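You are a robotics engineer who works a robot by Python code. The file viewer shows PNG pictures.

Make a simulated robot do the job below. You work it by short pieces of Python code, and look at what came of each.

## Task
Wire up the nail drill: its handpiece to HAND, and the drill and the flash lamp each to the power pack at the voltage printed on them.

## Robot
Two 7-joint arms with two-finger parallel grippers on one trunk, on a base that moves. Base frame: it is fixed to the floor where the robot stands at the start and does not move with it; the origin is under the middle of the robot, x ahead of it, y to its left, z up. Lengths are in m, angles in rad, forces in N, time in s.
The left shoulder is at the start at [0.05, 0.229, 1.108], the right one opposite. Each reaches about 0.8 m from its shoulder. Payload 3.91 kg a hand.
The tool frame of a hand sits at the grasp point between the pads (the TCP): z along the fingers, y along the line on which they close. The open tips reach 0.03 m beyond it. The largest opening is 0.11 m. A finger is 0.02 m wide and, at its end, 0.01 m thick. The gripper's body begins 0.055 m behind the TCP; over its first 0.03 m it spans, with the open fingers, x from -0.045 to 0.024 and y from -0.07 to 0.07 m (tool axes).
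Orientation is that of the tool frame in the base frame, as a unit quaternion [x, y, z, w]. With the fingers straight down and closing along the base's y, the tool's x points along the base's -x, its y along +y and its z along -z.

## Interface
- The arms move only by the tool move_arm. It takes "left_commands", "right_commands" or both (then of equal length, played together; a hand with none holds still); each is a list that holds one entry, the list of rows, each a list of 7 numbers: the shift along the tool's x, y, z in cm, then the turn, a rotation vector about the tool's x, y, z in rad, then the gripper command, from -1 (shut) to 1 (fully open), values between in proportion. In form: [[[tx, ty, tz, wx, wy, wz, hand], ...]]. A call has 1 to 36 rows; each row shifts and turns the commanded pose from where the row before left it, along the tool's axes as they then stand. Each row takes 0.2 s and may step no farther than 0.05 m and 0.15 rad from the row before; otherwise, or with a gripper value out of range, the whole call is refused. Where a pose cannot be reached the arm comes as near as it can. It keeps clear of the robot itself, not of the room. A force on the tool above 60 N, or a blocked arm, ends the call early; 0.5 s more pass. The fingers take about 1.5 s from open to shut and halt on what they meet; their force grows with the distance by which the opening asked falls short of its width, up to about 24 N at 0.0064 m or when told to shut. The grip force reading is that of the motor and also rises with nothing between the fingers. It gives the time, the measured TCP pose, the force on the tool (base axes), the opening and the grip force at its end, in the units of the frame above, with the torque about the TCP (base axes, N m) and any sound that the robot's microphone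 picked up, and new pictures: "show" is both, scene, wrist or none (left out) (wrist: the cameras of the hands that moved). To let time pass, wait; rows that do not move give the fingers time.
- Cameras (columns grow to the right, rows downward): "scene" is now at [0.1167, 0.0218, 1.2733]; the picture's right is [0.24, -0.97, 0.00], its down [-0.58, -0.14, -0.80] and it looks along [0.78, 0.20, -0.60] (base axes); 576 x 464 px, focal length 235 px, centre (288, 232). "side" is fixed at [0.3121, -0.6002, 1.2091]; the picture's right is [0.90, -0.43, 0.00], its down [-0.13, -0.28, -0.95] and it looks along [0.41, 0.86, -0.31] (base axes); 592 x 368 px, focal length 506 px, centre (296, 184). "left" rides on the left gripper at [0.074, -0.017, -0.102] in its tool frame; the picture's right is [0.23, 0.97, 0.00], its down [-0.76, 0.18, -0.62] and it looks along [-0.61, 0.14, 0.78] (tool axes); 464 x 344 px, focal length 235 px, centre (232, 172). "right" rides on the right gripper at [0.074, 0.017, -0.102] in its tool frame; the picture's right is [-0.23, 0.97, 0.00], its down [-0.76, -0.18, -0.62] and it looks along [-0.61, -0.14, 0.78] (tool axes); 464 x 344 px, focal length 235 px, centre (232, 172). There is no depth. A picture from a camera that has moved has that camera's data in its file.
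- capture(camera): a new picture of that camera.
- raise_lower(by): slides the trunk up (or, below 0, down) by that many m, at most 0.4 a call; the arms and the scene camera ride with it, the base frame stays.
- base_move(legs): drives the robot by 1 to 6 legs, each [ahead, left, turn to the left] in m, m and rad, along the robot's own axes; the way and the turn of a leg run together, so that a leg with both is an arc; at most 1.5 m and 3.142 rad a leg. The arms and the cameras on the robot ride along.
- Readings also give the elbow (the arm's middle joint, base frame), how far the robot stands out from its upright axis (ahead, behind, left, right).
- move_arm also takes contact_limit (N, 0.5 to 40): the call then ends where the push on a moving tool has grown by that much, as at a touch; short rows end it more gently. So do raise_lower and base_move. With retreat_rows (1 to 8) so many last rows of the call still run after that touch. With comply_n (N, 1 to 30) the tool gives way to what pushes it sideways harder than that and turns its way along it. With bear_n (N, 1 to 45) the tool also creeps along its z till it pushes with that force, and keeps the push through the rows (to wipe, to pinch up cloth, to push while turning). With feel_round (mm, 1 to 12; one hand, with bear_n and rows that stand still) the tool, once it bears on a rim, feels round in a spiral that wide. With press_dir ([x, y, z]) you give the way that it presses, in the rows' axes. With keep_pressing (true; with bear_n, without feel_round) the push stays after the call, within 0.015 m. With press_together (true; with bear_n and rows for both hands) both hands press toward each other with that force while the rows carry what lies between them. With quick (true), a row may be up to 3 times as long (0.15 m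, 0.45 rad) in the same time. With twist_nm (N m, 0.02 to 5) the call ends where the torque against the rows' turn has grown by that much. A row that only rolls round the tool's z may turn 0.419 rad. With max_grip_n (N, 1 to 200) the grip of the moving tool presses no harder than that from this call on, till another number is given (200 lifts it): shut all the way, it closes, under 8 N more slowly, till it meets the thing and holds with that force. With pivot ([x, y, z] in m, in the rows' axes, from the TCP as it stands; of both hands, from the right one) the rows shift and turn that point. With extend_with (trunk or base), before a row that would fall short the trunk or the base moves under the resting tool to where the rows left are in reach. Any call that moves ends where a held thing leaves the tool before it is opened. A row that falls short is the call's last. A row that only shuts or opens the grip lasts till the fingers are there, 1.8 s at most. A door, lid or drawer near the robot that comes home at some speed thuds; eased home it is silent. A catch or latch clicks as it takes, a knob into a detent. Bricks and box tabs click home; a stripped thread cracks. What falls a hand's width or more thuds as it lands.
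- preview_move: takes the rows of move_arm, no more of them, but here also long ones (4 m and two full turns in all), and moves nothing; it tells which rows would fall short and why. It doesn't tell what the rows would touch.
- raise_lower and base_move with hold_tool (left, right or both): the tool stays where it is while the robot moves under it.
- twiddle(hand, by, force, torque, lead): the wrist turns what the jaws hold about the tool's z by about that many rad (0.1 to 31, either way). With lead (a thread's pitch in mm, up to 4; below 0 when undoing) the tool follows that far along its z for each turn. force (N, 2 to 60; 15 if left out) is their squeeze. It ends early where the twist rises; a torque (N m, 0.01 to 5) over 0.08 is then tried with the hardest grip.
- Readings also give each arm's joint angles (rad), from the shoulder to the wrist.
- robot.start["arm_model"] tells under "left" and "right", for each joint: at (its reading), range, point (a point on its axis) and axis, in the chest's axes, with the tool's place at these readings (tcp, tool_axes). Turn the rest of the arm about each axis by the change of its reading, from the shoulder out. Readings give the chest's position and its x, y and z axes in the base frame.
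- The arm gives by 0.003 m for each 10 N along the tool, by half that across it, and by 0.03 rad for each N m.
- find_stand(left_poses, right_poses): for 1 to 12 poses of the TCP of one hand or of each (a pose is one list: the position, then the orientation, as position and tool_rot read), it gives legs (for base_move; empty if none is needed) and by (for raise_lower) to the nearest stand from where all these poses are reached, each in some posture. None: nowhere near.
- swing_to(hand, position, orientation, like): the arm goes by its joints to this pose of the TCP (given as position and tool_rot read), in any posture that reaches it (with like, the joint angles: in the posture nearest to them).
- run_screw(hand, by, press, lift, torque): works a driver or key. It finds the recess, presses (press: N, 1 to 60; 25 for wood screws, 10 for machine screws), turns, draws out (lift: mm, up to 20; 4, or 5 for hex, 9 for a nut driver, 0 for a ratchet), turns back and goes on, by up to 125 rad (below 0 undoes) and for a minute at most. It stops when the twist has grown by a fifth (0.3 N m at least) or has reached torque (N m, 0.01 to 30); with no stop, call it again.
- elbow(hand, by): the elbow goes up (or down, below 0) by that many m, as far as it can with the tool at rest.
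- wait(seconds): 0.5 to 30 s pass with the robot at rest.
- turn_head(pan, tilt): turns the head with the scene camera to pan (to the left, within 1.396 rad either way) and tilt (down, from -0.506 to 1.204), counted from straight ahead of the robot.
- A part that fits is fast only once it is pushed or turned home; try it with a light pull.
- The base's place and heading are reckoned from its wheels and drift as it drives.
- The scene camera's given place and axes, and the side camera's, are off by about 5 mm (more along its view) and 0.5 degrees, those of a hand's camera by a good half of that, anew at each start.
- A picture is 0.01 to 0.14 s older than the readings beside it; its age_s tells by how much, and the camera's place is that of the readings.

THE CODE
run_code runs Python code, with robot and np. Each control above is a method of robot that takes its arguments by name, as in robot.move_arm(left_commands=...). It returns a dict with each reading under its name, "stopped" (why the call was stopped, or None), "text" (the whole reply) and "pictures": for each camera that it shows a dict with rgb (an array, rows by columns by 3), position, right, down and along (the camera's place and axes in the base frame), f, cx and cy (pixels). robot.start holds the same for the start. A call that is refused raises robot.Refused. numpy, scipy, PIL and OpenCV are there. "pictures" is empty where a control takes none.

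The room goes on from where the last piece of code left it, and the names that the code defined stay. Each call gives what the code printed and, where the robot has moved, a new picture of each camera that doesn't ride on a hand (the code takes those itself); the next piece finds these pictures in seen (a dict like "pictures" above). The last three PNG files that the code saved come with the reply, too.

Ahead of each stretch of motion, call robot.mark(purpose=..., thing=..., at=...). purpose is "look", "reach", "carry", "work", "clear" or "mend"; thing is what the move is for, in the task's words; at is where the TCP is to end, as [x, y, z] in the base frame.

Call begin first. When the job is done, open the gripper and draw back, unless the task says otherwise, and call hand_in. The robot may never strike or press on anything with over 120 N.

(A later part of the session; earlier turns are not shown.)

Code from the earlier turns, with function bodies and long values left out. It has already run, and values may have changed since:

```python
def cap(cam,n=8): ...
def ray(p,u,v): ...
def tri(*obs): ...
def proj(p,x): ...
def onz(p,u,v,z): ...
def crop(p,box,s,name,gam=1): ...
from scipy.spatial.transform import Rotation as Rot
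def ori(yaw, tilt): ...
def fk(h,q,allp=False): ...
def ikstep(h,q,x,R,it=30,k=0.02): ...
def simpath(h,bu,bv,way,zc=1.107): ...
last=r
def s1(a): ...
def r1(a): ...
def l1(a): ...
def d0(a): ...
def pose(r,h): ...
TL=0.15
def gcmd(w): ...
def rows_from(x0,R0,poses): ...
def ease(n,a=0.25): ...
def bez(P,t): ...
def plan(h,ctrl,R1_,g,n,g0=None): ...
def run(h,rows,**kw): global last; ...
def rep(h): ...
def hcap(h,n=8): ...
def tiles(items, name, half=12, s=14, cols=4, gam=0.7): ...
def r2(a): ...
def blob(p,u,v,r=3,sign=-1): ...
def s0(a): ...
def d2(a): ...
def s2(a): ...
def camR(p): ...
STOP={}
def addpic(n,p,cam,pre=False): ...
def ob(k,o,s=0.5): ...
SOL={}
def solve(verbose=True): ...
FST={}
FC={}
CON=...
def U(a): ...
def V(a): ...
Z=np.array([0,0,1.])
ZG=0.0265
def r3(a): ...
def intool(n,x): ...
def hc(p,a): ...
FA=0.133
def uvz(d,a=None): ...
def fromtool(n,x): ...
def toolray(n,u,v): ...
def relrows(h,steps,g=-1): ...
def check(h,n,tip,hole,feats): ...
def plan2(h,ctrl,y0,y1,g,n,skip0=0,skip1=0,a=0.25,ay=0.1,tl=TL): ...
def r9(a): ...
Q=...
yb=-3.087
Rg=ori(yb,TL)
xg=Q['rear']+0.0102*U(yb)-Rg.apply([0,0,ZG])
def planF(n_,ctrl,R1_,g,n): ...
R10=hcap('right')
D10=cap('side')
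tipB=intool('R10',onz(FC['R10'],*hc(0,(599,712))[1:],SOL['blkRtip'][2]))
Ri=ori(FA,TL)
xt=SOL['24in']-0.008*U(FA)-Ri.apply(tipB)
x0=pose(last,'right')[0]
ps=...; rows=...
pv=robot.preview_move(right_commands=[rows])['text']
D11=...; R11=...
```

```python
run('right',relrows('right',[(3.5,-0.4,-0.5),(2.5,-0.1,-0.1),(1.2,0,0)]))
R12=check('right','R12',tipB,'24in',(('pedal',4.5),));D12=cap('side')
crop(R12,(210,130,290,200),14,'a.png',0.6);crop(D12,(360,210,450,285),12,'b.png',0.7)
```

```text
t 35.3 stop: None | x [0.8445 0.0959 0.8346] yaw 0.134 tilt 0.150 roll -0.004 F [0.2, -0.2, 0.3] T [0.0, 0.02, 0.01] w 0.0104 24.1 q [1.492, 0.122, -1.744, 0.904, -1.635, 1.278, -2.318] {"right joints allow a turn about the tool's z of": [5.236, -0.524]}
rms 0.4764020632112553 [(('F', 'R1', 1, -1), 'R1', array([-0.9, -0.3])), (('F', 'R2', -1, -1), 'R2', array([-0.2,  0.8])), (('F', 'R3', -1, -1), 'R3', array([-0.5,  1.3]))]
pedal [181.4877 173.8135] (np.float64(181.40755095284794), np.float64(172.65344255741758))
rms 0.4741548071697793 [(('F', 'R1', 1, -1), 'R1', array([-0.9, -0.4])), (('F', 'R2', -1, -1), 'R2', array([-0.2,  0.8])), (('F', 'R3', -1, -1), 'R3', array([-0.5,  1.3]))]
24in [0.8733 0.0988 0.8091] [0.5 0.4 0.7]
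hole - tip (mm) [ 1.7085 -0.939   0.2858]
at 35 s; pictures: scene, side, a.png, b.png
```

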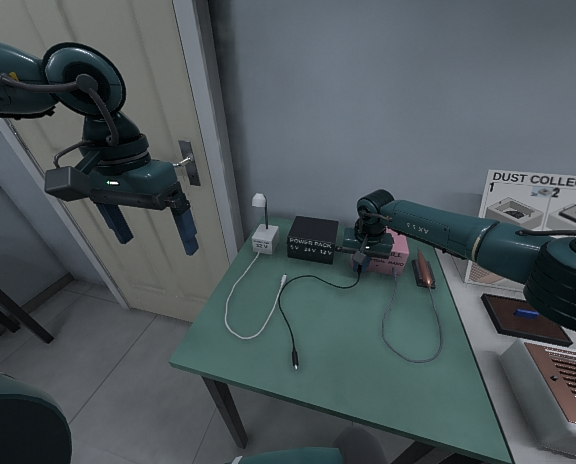

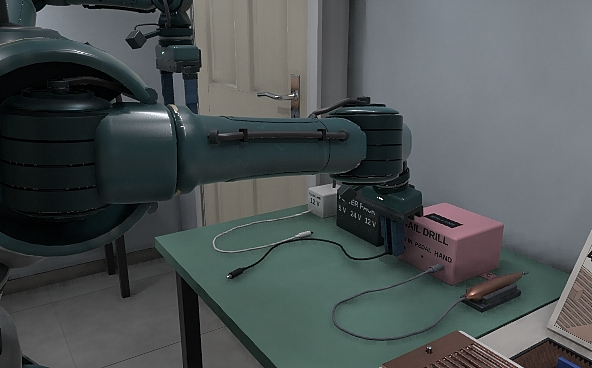

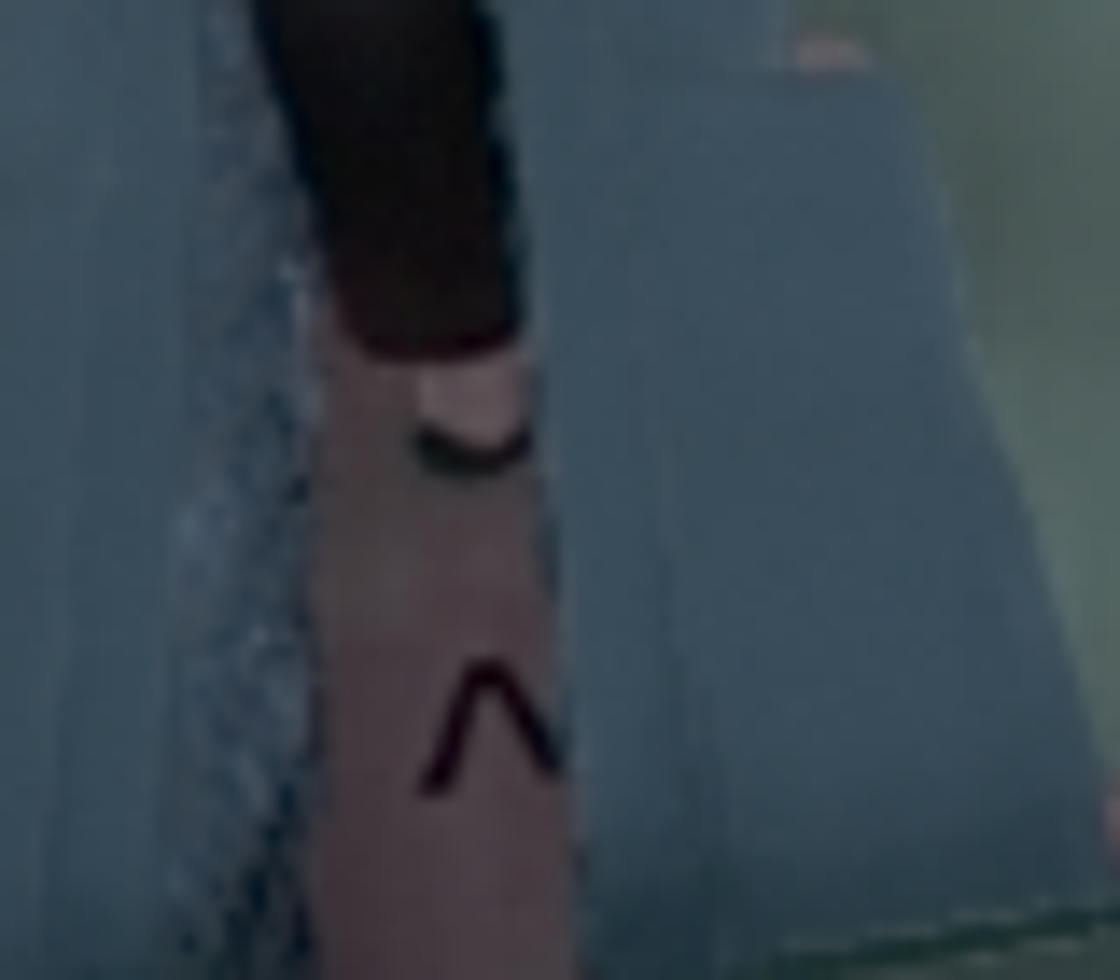

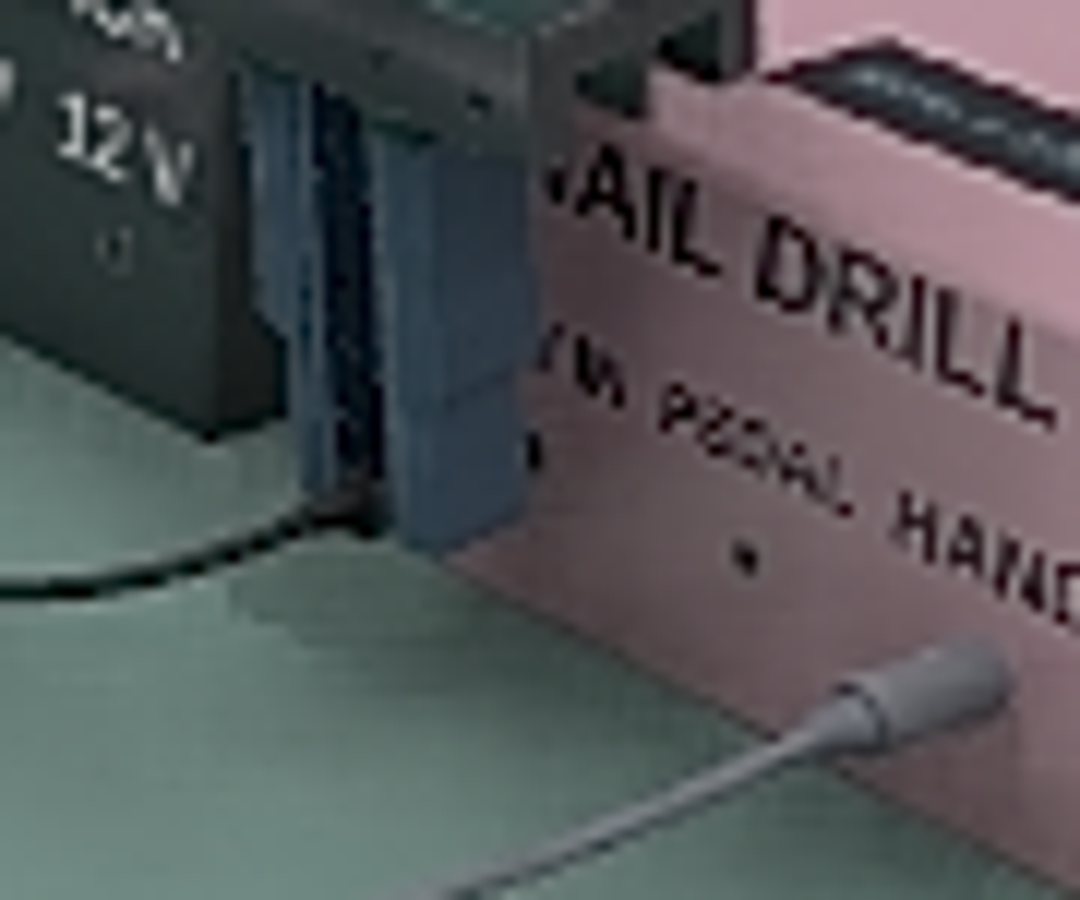

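```python
x0=pose(last,'right')[0]
robot.mark(purpose="work",thing="push black lead's plug into the drill's 24 V IN",at=list(x0+0.011*U(FA)))
run('right',relrows('right',[(0.5,-0.7,0.2),(1.0,-0.1,0),(1.5,0,0),(1.5,0,0)]),contact_limit=7)
if not last['stopped'] and np.linalg.norm(last['right_contact_force'])<6:
    run('right',relrows('right',[(1.7,0,0)]*4+[(1.2,0,0)]*3+[(0,0,0)]*2),contact_limit=26)
R13=check('right','R13',tipB,'24in',(('pedal',4.5),));D13=cap('side')
crop(R13,(170,70,320,200),8,'a.png',0.6);crop(D13,(360,210,450,285),12,'b.png',0.7)
```

```text
t 36.3 stop: None | x [0.8472 0.0954 0.8358] yaw 0.134 tilt 0.148 roll -0.004 F [-3.9, 0.8, 0.3] T [0.01, 0.1, 0.01] w 0.0104 23.6 q [1.489, 0.112, -1.74, 0.876, -1.628, 1.279, -2.339] {"right joints allow a turn about the tool's z of": [5.236, -0.524]}
t 38.3 stop: None | x [0.8553 0.0977 0.8358] yaw 0.132 tilt 0.138 roll -0.005 F [-10.1, -3.9, 1.6] T [-0.04, 0.19, -0.06] w 0.0104 24.3 q [1.482, 0.073, -1.733, 0.784, -1.614, 1.29, -2.395] {'left_mean force': [-0.1, 0.22, 0.42], 'right_mean force': [-10.66, -2.6, 2.59], "right joints allow a turn about the tool's z of": [5.411, -0.524], 'heard': 'snap'}
rms 0.4741548071697793 [(('F', 'R1', 1, -1), 'R1', array([-0.9, -0.4])), (('F', 'R2', -1, -1), 'R2', array([-0.2,  0.8])), (('F', 'R3', -1, -1), 'R3', array([-0.5,  1.3]))]
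pedal [176.4249 162.4139] (np.float64(176.9556772560046), np.float64(161.93143508609958))
rms 0.47249253363689564 [(('F', 'R1', 1, -1), 'R1', array([-0.9, -0.4])), (('F', 'R2', -1, -1), 'R2', array([-0.2,  0.8])), (('F', 'R3', -1, -1), 'R3', array([-0.5,  1.3]))]
24in [0.8733 0.0989 0.809 ] [0.5 0.3 0.6]
hole - tip (mm) [-8.7151 -0.1236 -0.1926]
at 38 s; pictures: scene, side, a.png, b.png
```

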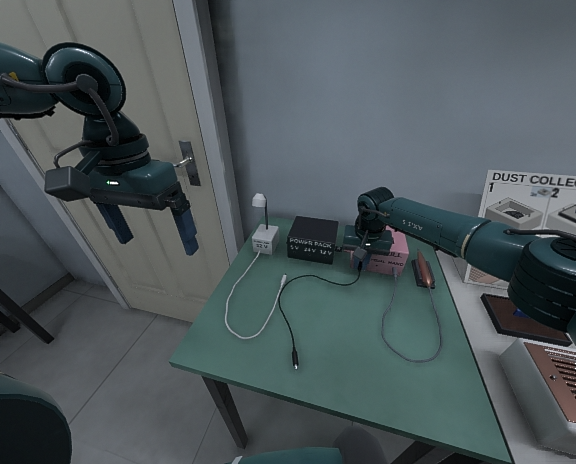

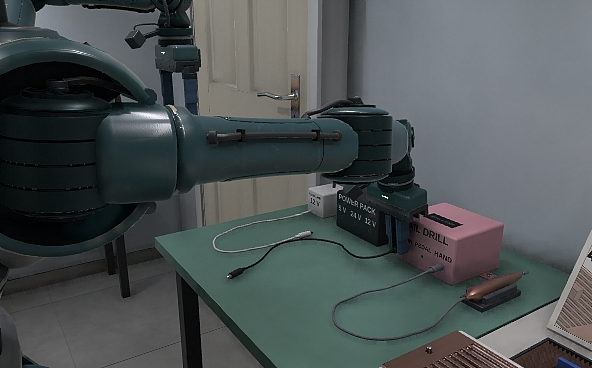

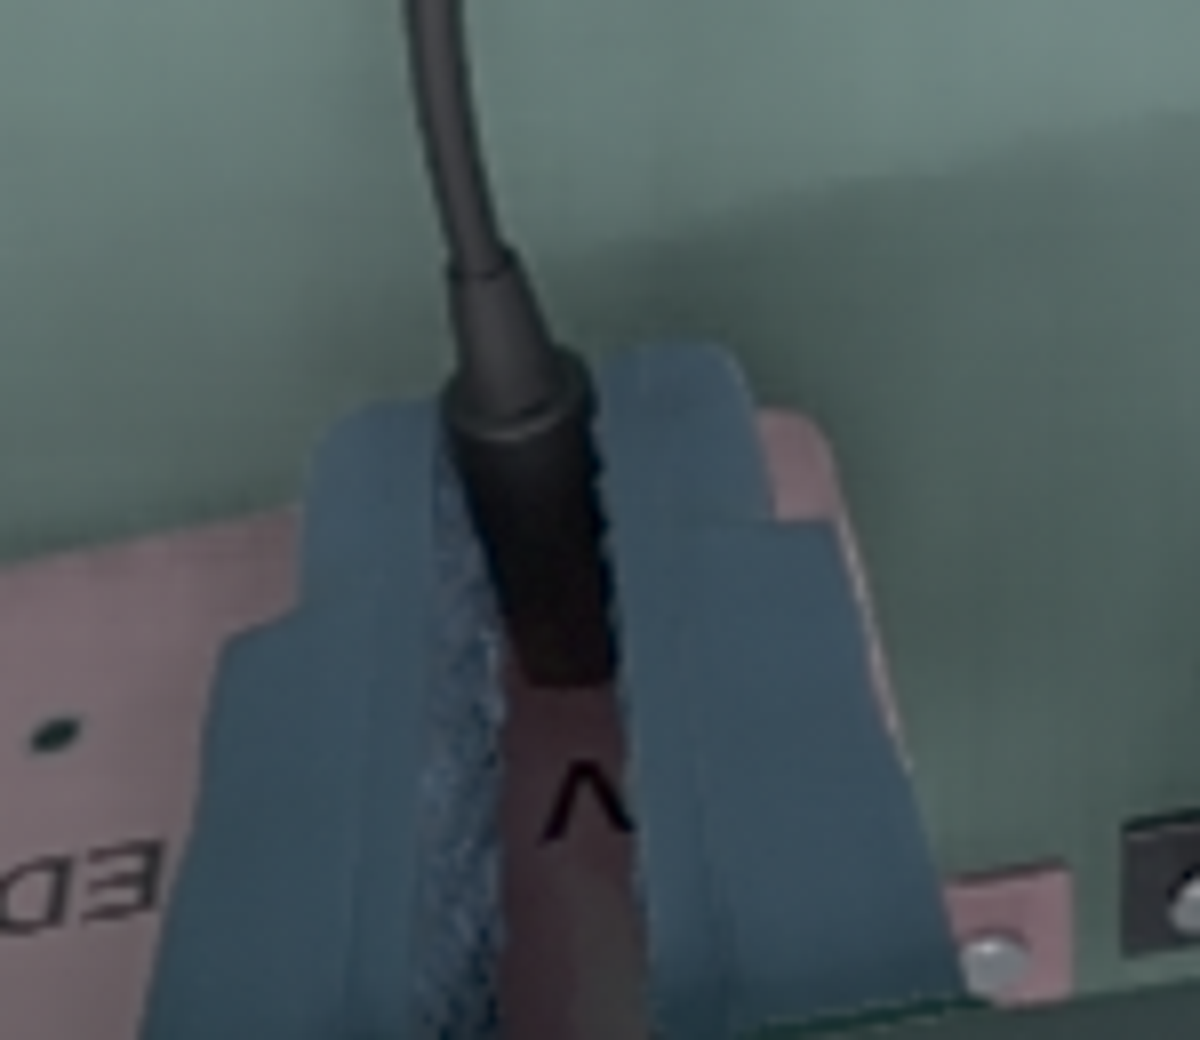

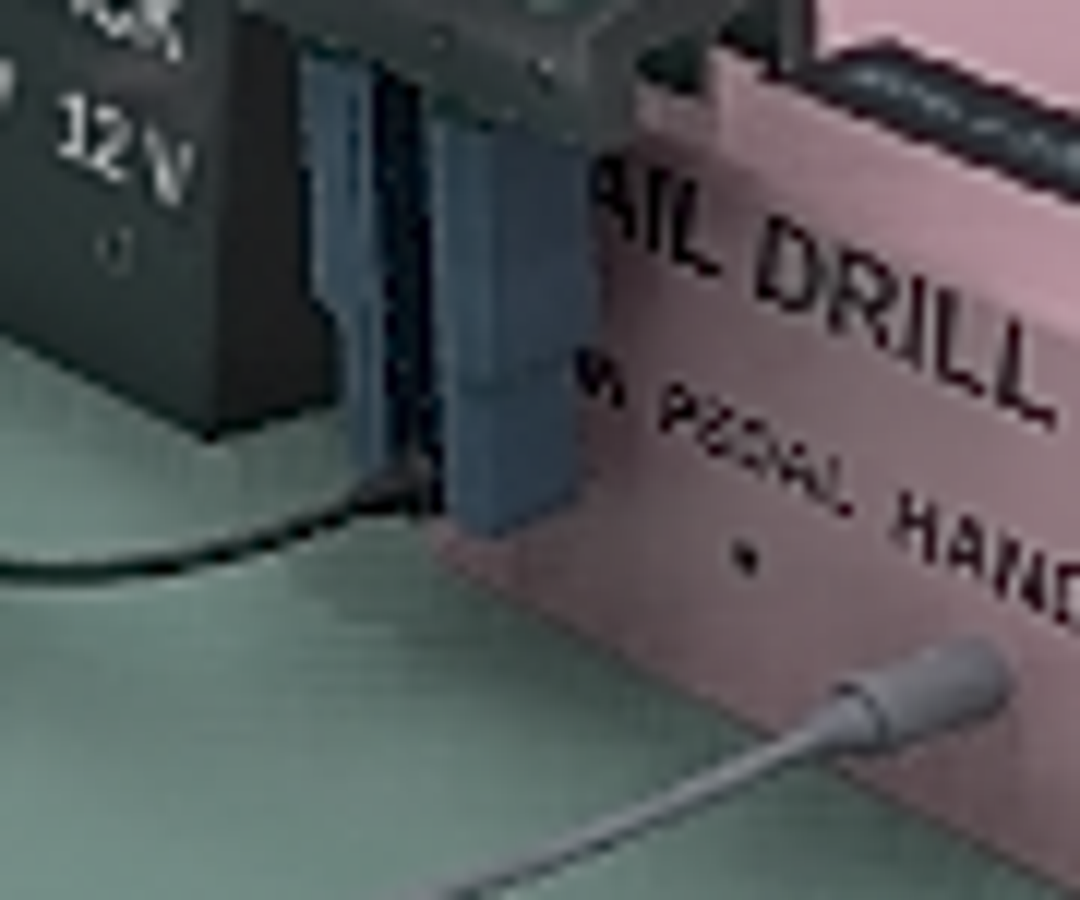

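```python
robot.mark(purpose="work",thing="light pull on the plug in 24 V IN",at=list(pose(last,'right')[0]-0.001*U(FA)))
run('right',relrows('right',[(-2,0,0),(-1.8,0,0),(-1.4,0,0)]+[(0,0,0)]*3))
p=hcap('right',3);print(blob(p,177,162,4.5)[1:])
S14=cap('scene');D14=cap('side');addpic('S14',S14,'scene');addpic('D14',D14,'side');L14=hcap('left');addpic('L14',L14,'left')
crop(S14,(260,260,340,380),9,'a.png',0.7);crop(D14,(215,220,335,290),11,'b.png',0.7);crop(L14,(0,0,300,230),4,'c.png',0.7)
```

```text
t 39.6 stop: None | x [0.8549 0.0976 0.8355] yaw 0.134 tilt 0.156 roll -0.004 F [2.6, 1.1, 1.6] T [0.06, -0.08, 0.01] w 0.0104 24.0 q [1.485, 0.093, -1.737, 0.826, -1.628, 1.274, -2.367] {'left_mean force': [-0.26, 0.26, -0.26], 'right_mean force': [1.87, 1.42, 1.23], "right joints allow a turn about the tool's z of": [5.411, -0.524]}
(np.float64(176.92100171496415), np.float64(162.09436700233059))
at 40 s; pictures: scene, side, a.png, b.png, c.png
```

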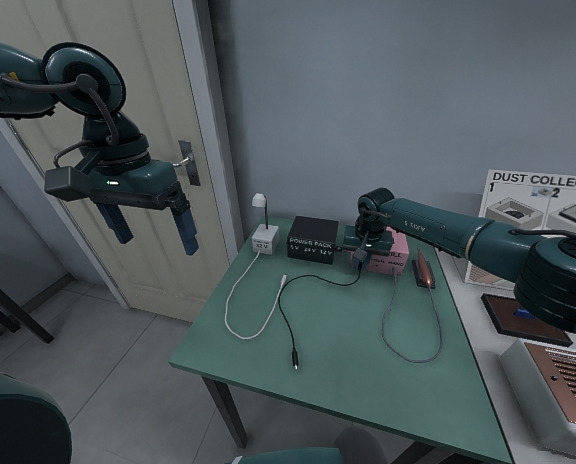

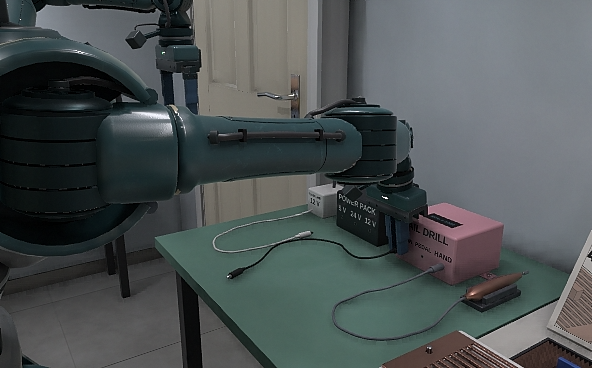

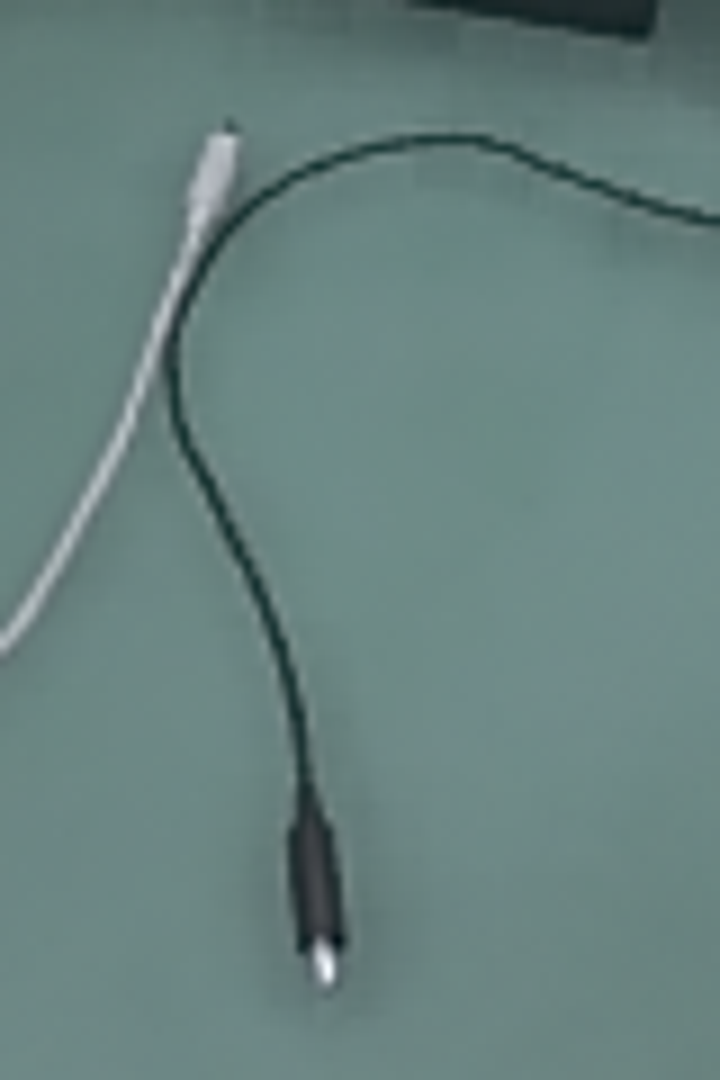

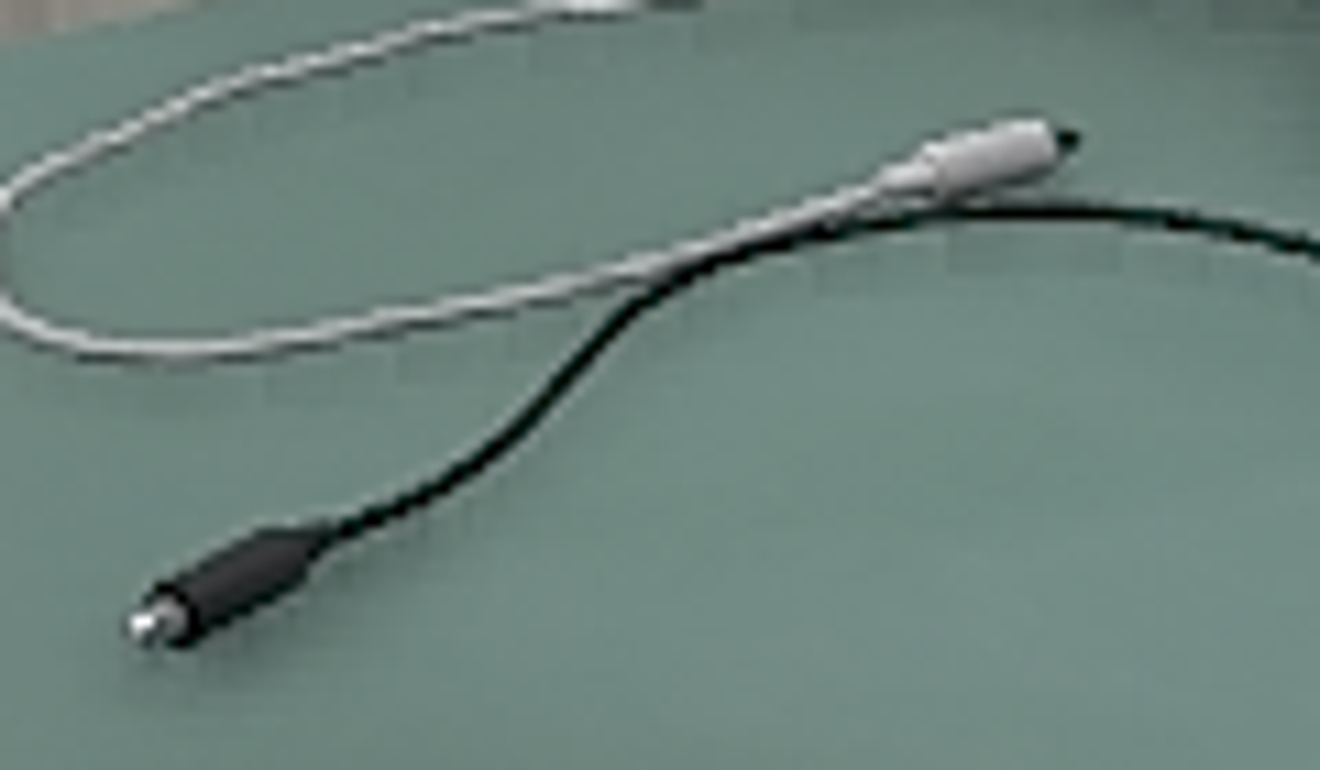

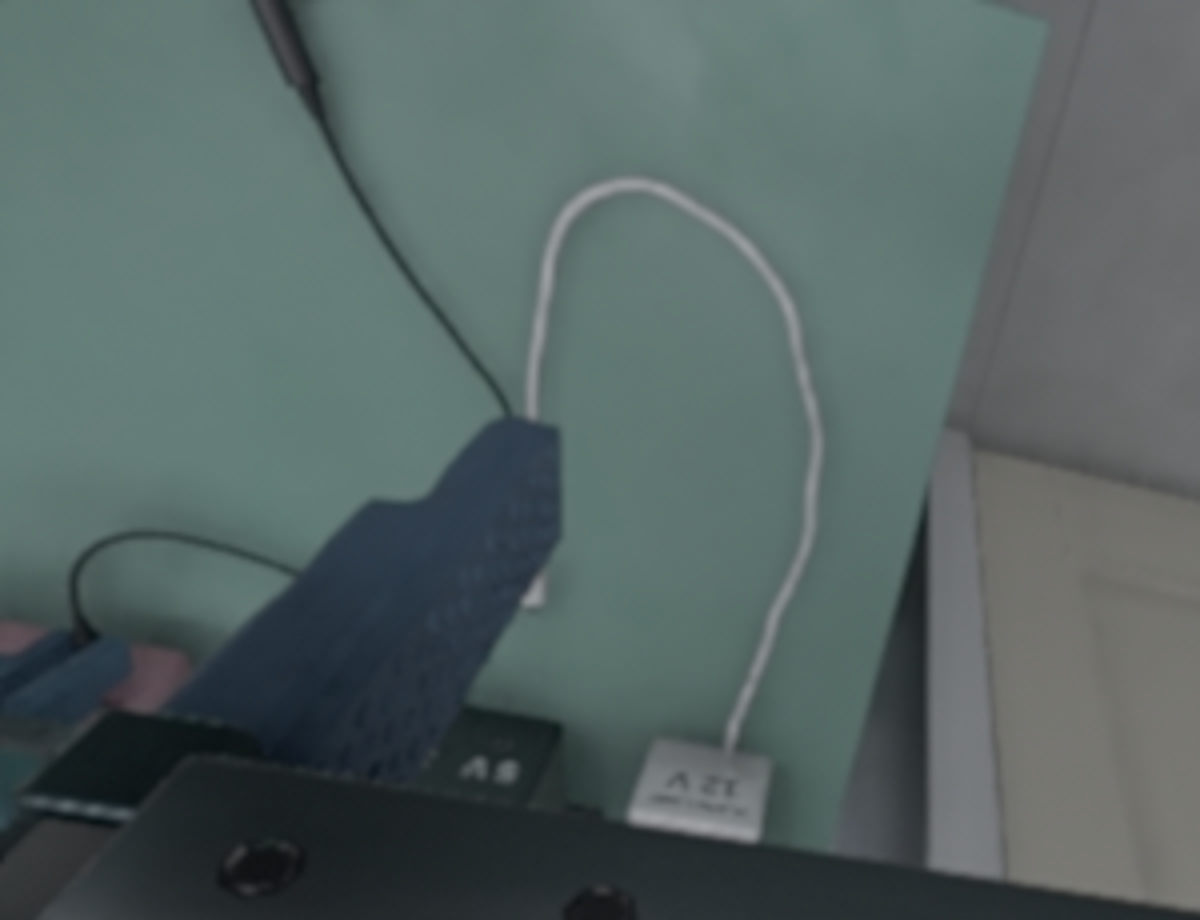

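```python
solve([]);zt=SOL['blkRtip'][2]
def s14(a): return (260+a[0]/9,260+a[1]/9)
def d14(a): return (215+a[0]/11,220+a[1]/11)
A=[onz(FC['S14'],*s14(a),zt) for a in ((326,980),(316,885),(306,797))];B=[onz(FC['D14'],*d14(a),zt) for a in ((140,630),(229,586),(328,537))]
print(A,B)
for q in (A,B): d=q[0]-q[2];print(np.arctan2(d[1],d[0])+2*np.pi)
d=A[0]+B[0]-A[2]-B[2];yl=np.arctan2(d[1],d[0])+2*np.pi
xg=(A[1]+B[1])/2-0.002*U(yl)-ori(yl,TL).apply([0,0,ZG]);xp=xg+0.08*Z
Cp=np.array(last['chest position']);CR=np.array(last['chest axes']).T
def ikw(h,q,x,R): return ikstep(h,q,CR.T@(x-Cp),CR.T@R.as_matrix(),it=60)
q1,e=ikw('left',[1.5,0.5,-1.7,1.9,-1.6,1.4,2.0],xp,ori(yl,TL));print(q1,e)
q0=np.array(last['left_joint angles'])
for t in np.linspace(0,1,11):
    x,R,ps,ax=fk('left',q0+(q1-q0)*t,True);print(CR@x+Cp,CR@R[:,2],CR@ps[3]+Cp)
q=q1
for t in np.linspace(0,1,12):
    q,e=ikw('left',q,xg+(np.array([0.836,0.24,0.836])-xg)*t,ori(yl+(FA-yl)*t,TL))
print(q,e)
```

```text
rms 0.4724925315084429 [(('F', 'R1', 1, -1), 'R1', array([-0.9, -0.4])), (('F', 'R2', -1, -1), 'R2', array([-0.2,  0.8])), (('F', 'R3', -1, -1), 'R3', array([-0.5,  1.3]))]
[array([0.5489, 0.17  , 0.7854]), array([0.567 , 0.1792, 0.7854]), array([0.5849, 0.1885, 0.7854])] [array([0.5494, 0.1708, 0.7854]), array([0.5672, 0.179 , 0.7854]), array([0.5876, 0.1885, 0.7854])]
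3.615086458872019
3.576769417182846
[ 1.5744  0.5464 -1.6687  1.9967 -1.4596  1.4552  1.7444] 6.968699780107904e-08
[0.5357 0.3992 1.0703] [ 0.0003 -0.001  -1.    ] [0.278  0.5535 1.2769]
[0.5258 0.4413 1.0569] [ 0.0472 -0.0958 -0.9943] [0.2395 0.5756 1.2399]
[0.5194 0.4623 1.0309] [ 0.0828 -0.2085 -0.9745] [0.2176 0.5917 1.1929]
[0.5217 0.4605 0.9987] [ 0.099  -0.3262 -0.9401] [0.2149 0.6014 1.1423]
[0.533  0.4369 0.9675] [ 0.0872 -0.4327 -0.8973] [0.2313 0.6045 1.0947]
[0.5493 0.3956 0.9431] [ 0.0441 -0.5109 -0.8585] [0.2648 0.6006 1.0563]
[0.5648 0.3428 0.9274] [-0.0245 -0.5441 -0.8386] [0.3108 0.5895 1.0323]
[0.5743 0.2866 0.9182] [-0.1014 -0.5192 -0.8486] [0.3636 0.5714 1.0256]
[0.5762 0.2359 0.9112] [-0.1616 -0.4288 -0.8888] [0.4168 0.5463 1.037 ]
[0.5734 0.1989 0.9025] [-0.1787 -0.2741 -0.9449] [0.464  0.5147 1.0652]
[0.5724 0.1817 0.8916] [-0.1343 -0.0655 -0.9888] [0.5003 0.4772 1.1067]
[ 1.4788  0.1845 -1.7109  0.8875 -1.6422  1.2778 -2.4246] 3.3661887284377525e-07
at 40 s; pictures: none, as the robot has not moved
```

```python
x0=pose(last,'right')[0];xpark=np.array([0.76,-0.12,1.06])
robot.mark(purpose="clear",thing="plug in the drill's 24 V IN",at=list(xpark))
run('right',[[0,0,0,0,0,0,gcmd(0.03)]])
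rows=plan('right',[x0+0.10*Z-0.03*U(FA),[0.79,0.02,1.03],xpark],ori(FA,TL),gcmd(0.03),12)
for r_ in rows[4:]: r_[6]=1.0
pv=robot.preview_move(right_commands=[rows])['text'];print(pv)
if pv.startswith('every row'):
    run('right',rows)
    D15=cap('side');crop(D15,(360,210,450,285),12,'b.png',0.7)
    robot.mark(purpose="reach",thing="black lead's plug for the power pack",at=list(xg))
    last=robot.swing_to(hand='left',position=[float(v) for v in xp],orientation=[float(v) for v in ori(yl,TL).as_quat()],like=[float(v) for v in q1]);rep('left')
    L15=hcap('left');addpic('L15',L15,'left');print(xp,STOP['L15'][0]);crop(L15,(130,20,330,180),6,'a.png',0.6)
```

```text
t 40.4 stop: None | x [0.8549 0.0969 0.8352] yaw 0.134 tilt 0.148 roll -0.006 F [-0.2, -0.9, 0.3] T [-0.03, -0.01, -0.01] w 0.0295 0.0 q [1.484, 0.089, -1.737, 0.817, -1.623, 1.283, -2.374] {'left_mean force': [-0.24, -0.02, -0.14], 'right_mean force': [0.51, 0.61, 0.64], "right joints allow a turn about the tool's z of": [5.411, -0.524]}
every row is in reach
t 43.2 stop: None | x [ 0.7592 -0.1224  1.0591] yaw 0.139 tilt 0.151 roll 0.004 F [0.7, -0.2, 1.3] T [0.01, -0.03, -0.02] w 0.1101 0.0 q [1.906, 0.885, -1.588, 1.669, -1.442, 1.681, -2.34] {"right joints allow a turn about the tool's z of": [5.411, -0.524]}
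t 48.2 stop: None | x [0.5726 0.1812 0.8937] yaw -2.691 tilt 0.153 roll -0.002 F [-0.6, -0.3, 0.1] T [-0.03, 0.01, -0.02] w 0.1103 0.1 q [1.562, 0.545, -1.655, 1.995, -1.464, 1.466, 1.744] {}
[0.5724 0.1817 0.8916] [0.5726 0.1811 0.8928]
at 48 s; pictures: scene, side, b.png, a.png
```

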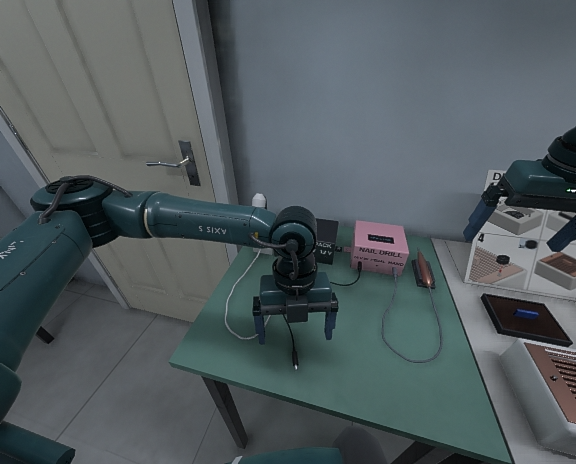

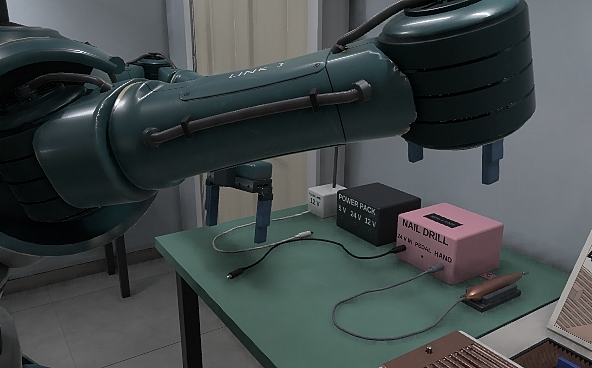

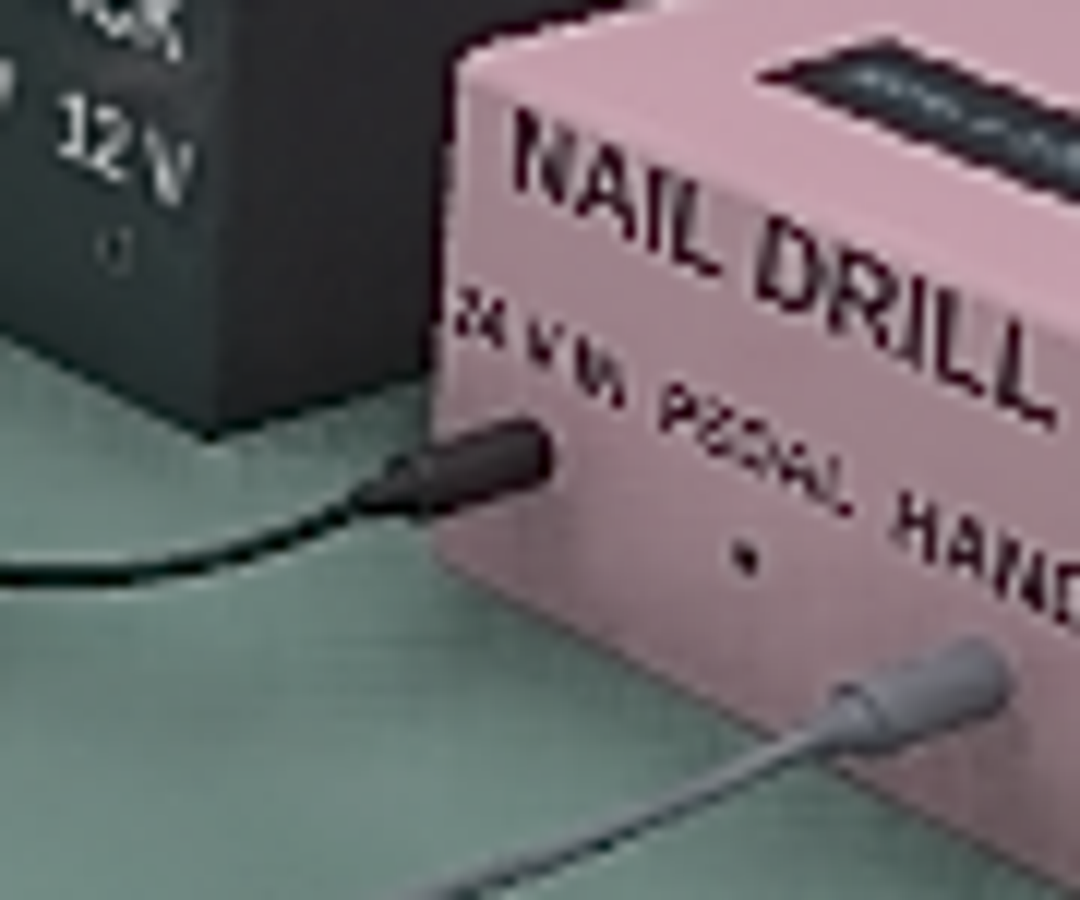

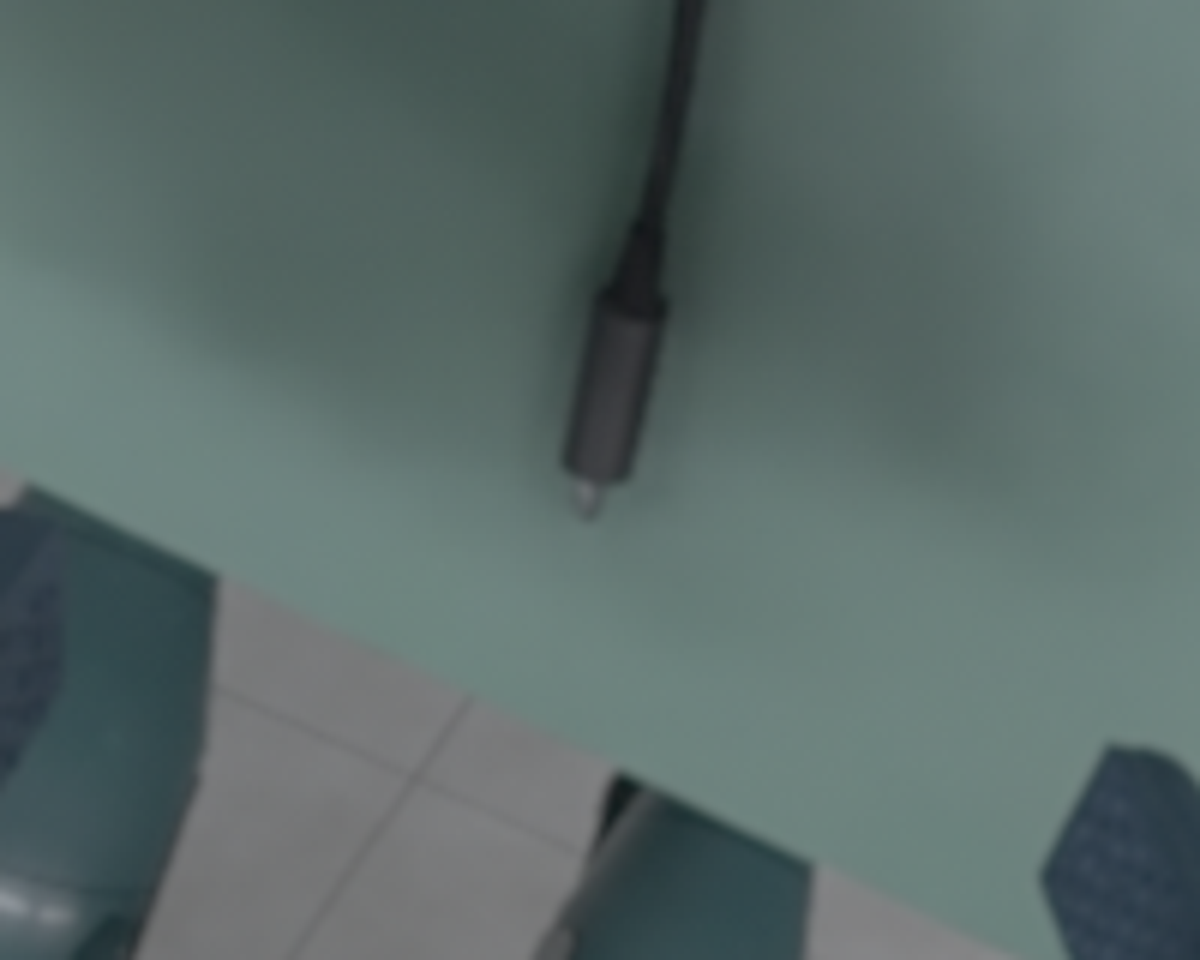

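```python
def l15(a): return (L15,130+a[0]/6,20+a[1]/6)
for k,a,b,c in (('bt',(326,980),(140,630),(585,511)),('bc',(316,885),(229,586),(614,388)),('bn',(306,797),(328,537),(649,226))):
    ob(k,(S14,)+s14(a),0.6);ob(k,(D14,)+d14(b),0.6);ob(k,l15(c),0.7)
CON.append(lambda g:[(g(k)[2]-g('blkRtip')[2])/0.0003 for k in('bt','bc','bn')])
solve(['bt','bc','bn','left']);zt=SOL['bc'][2]
Q={k:onz(FC['L15'],*l15(a)[1:],zt) for k,a in (('neck',(649,226)),('rear',(632,299)),('tip',(585,511)))};print(Q)
d=Q['tip']-Q['neck'];yl=np.arctan2(d[1],d[0])+2*np.pi;print(yl)
Rg=ori(yl,TL);xg=Q['rear']+0.0098*U(yl)-Rg.apply([0,0,ZG]);print(xg)
if abs(yl-3.59)<0.08 and abs(xg[2]-0.8118)<0.0012:
    robot.mark(purpose="reach",thing="black lead's plug for the power pack",at=list(xg))
    run('left',planF('L15',[xg+0.04*Z,xg+0.002*Z],Rg,gcmd(0.026),8))
    L16=hcap('left');addpic('L16',L16,'left');D16=cap('side');addpic('D16',D16,'side');S16=cap('scene');addpic('S16',S16,'scene');print(STOP['L16'][0])
    crop(L16,(145,70,295,200),8,'a.png',0.6);crop(D16,(205,240,285,295),16,'b.png',0.6);crop(S16,(266,330,326,385),16,'c.png',0.6)
```

```text
rms 0.47579966703621374 [(('F', 'R1', 1, -1), 'R1', array([-0.8, -0.4])), (('F', 'R3', -1, -1), 'R3', array([-0.5,  1.3]))]
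left [ 0.0022 -0.002  -0.0026  0.0002 -0.0013 -0.0019] [0.4 0.5 0.6 3.  2.2 1.8]
bt [0.5485 0.1695 0.7857] [0.8 0.8 0.8]
bc [0.5669 0.1786 0.7856] [0.8 0.8 0.8]
bn [0.5873 0.1891 0.7855] [0.7 0.8 0.8]
{'neck': array([0.5876, 0.1893, 0.7856]), 'rear': array([0.5785, 0.1848, 0.7856]), 'tip': array([0.548 , 0.1693, 0.7856])}
3.609727114227171
[0.5733 0.1822 0.8118]
t 50.2 stop: None | x [0.5733 0.1834 0.8129] yaw -2.672 tilt 0.147 roll 0.004 F [-0.7, 0.2, -0.1] T [-0.03, -0.01, 0.02] w 0.0258 0.1 q [1.436, 0.527, -1.775, 1.939, -1.634, 1.33, 1.737] {"left joints allow a turn about the tool's z of": [4.712, -1.222]}
[0.5745 0.1834 0.8121]
at 50 s; pictures: scene, side, a.png, b.png, c.png
```

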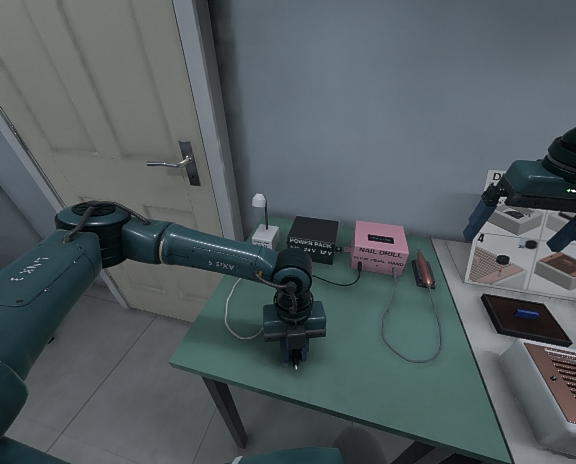

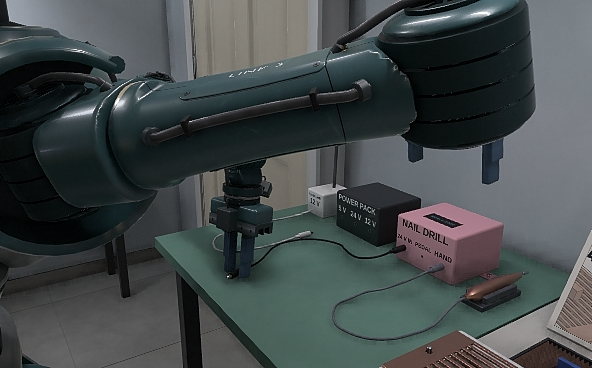

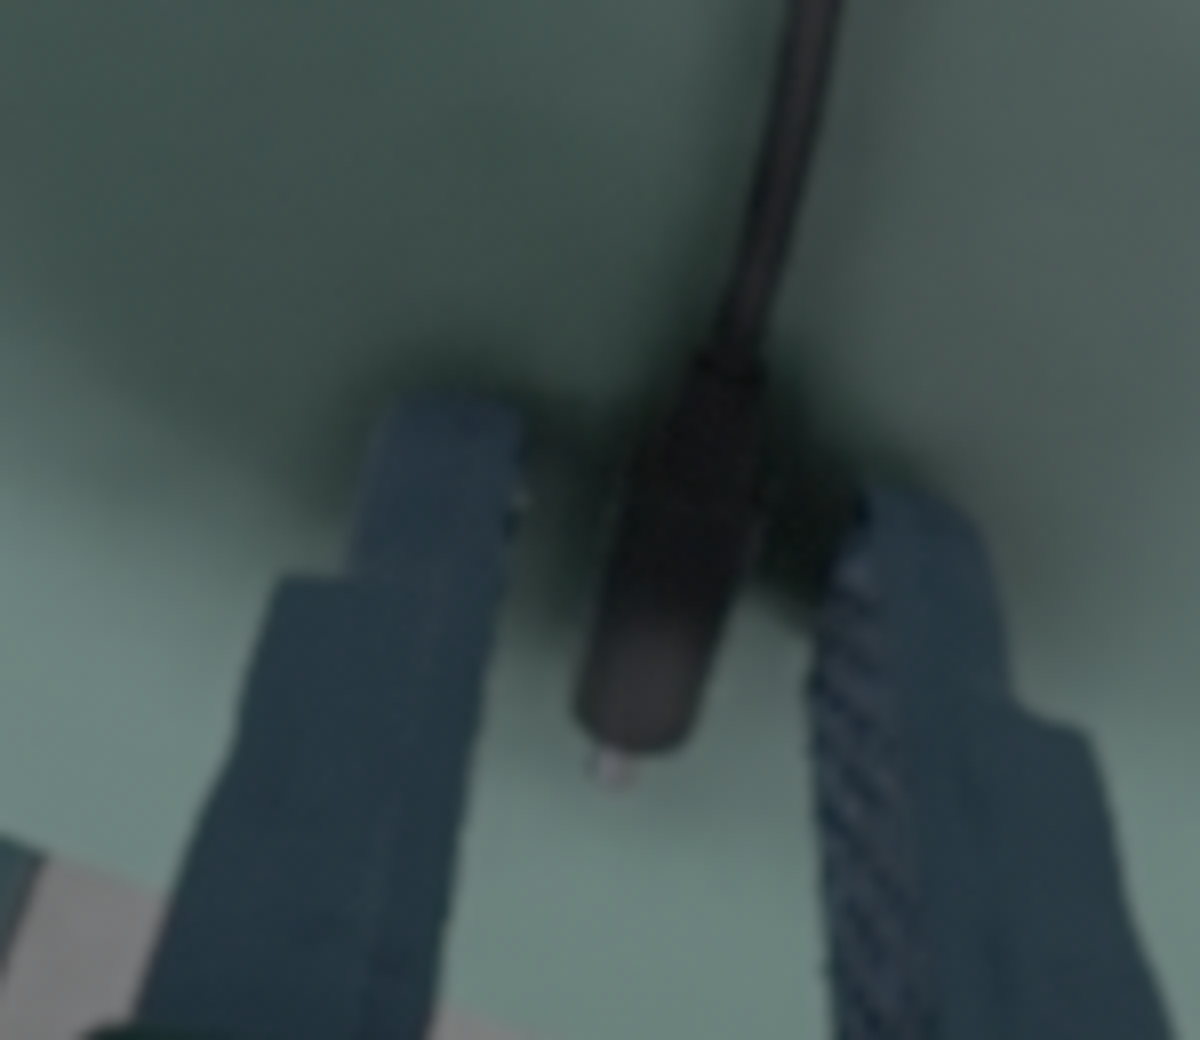

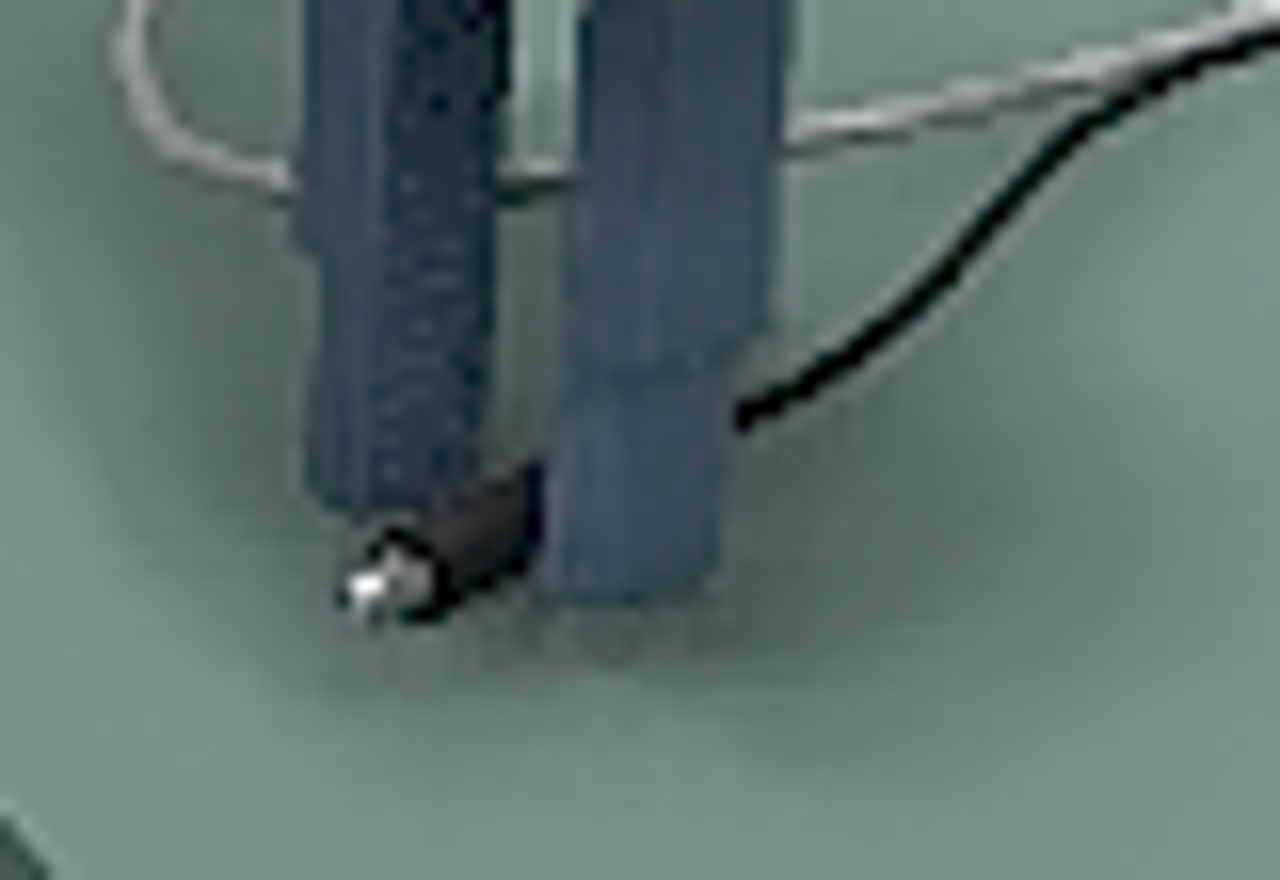

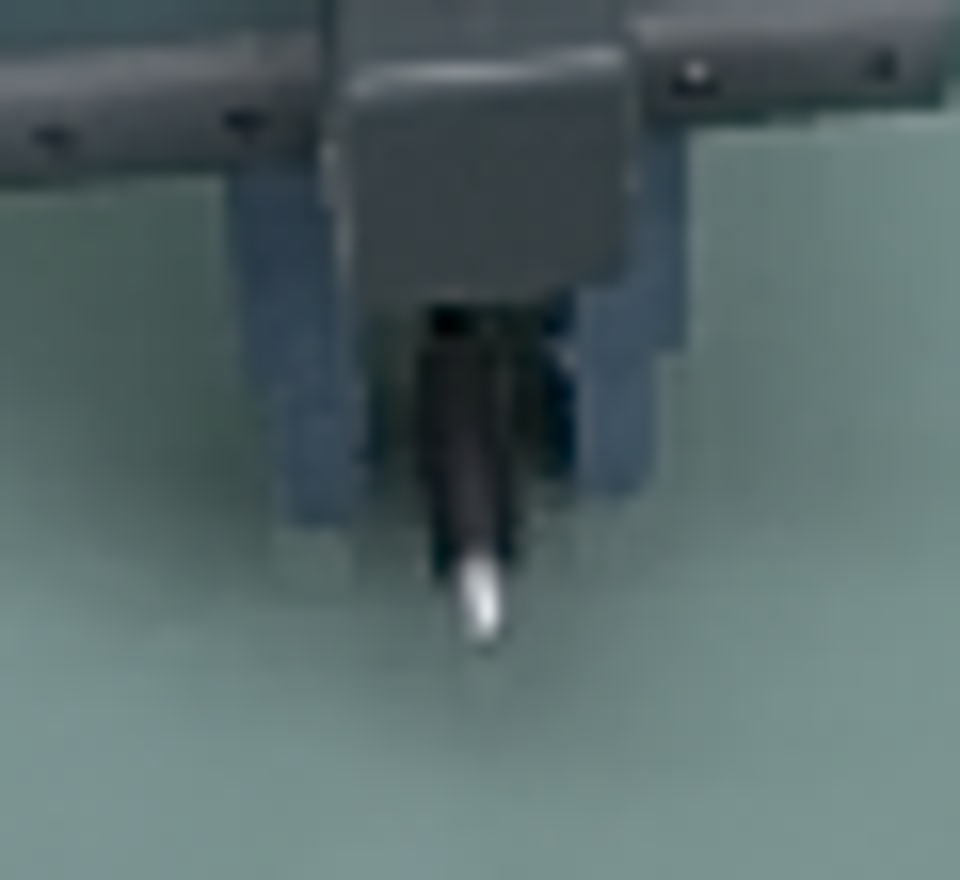

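```python
def lc(p,a): return (p,145+a[0]/8,70+a[1]/8)
ob('bt',lc(L16,(607,777)),0.8);ob('bn',lc(L16,(733,362)),0.8)
ob(('F','L16',1,-1),lc(L16,(527,407)),0.6);ob(('F','L16',1,1),lc(L16,(868,482)),0.8)
ob(('F','L16',-1,-1),(S16,266+362/16,330+524/16),0.5);ob(('F','L16',-1,1),(S16,266+580/16,330+502/16),0.5)
ob(('F','L16',-1,-1),(D16,205+372/16,240+520/16),0.6)
solve(['bt','bn','left']);print(FST['L16'][0])
for k in ('bt','bn'): print(k,intool('L16',SOL[k]))
```

```text
rms 0.4835498650195827 [(('F', 'R1', 1, -1), 'R1', array([-0.9, -0.4])), (('F', 'R2', -1, -1), 'R2', array([-0.2,  0.9])), (('F', 'R3', -1, -1), 'R3', array([-0.5,  1.3]))]
left [ 0.0022 -0.0017 -0.0026  0.0012 -0.0011 -0.0021] [0.4 0.5 0.6 3.  2.2 1.8]
bt [0.5486 0.17   0.7853] [0.7 0.7 0.7]
bn [0.5879 0.1896 0.785 ] [0.6 0.6 0.7]
[0.5741 0.183  0.8125]
bt [-0.0244 -0.0001  0.0311]
bn [0.0191 0.0003 0.0249]
at 50 s; pictures: none, as the robot has not moved
```

```python
run('left',[[-0.14,0,0.07,0,0,0,gcmd(0.02)],[0,0,0,0,0,0,-1]])
L17=hcap('left');addpic('L17',L17,'left');D17=cap('side');addpic('D17',D17,'side');print(STOP['L17'][0])
crop(L17,(145,70,295,200),8,'a.png',0.6);crop(D17,(205,240,285,295),16,'b.png',0.6)
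```

```text
t 50.9 stop: None | x [0.572  0.1825 0.8129] yaw -2.672 tilt 0.145 roll 0.004 F [1.8, 0.0, 1.9] T [-0.03, -0.02, -0.04] w 0.0107 24.3 q [1.435, 0.527, -1.777, 1.944, -1.639, 1.328, 1.744] {"left joints allow a turn about the tool's z of": [4.712, -1.222]}
[0.5726 0.1824 0.8126]
at 51 s; pictures: scene, side, a.png, b.png
```

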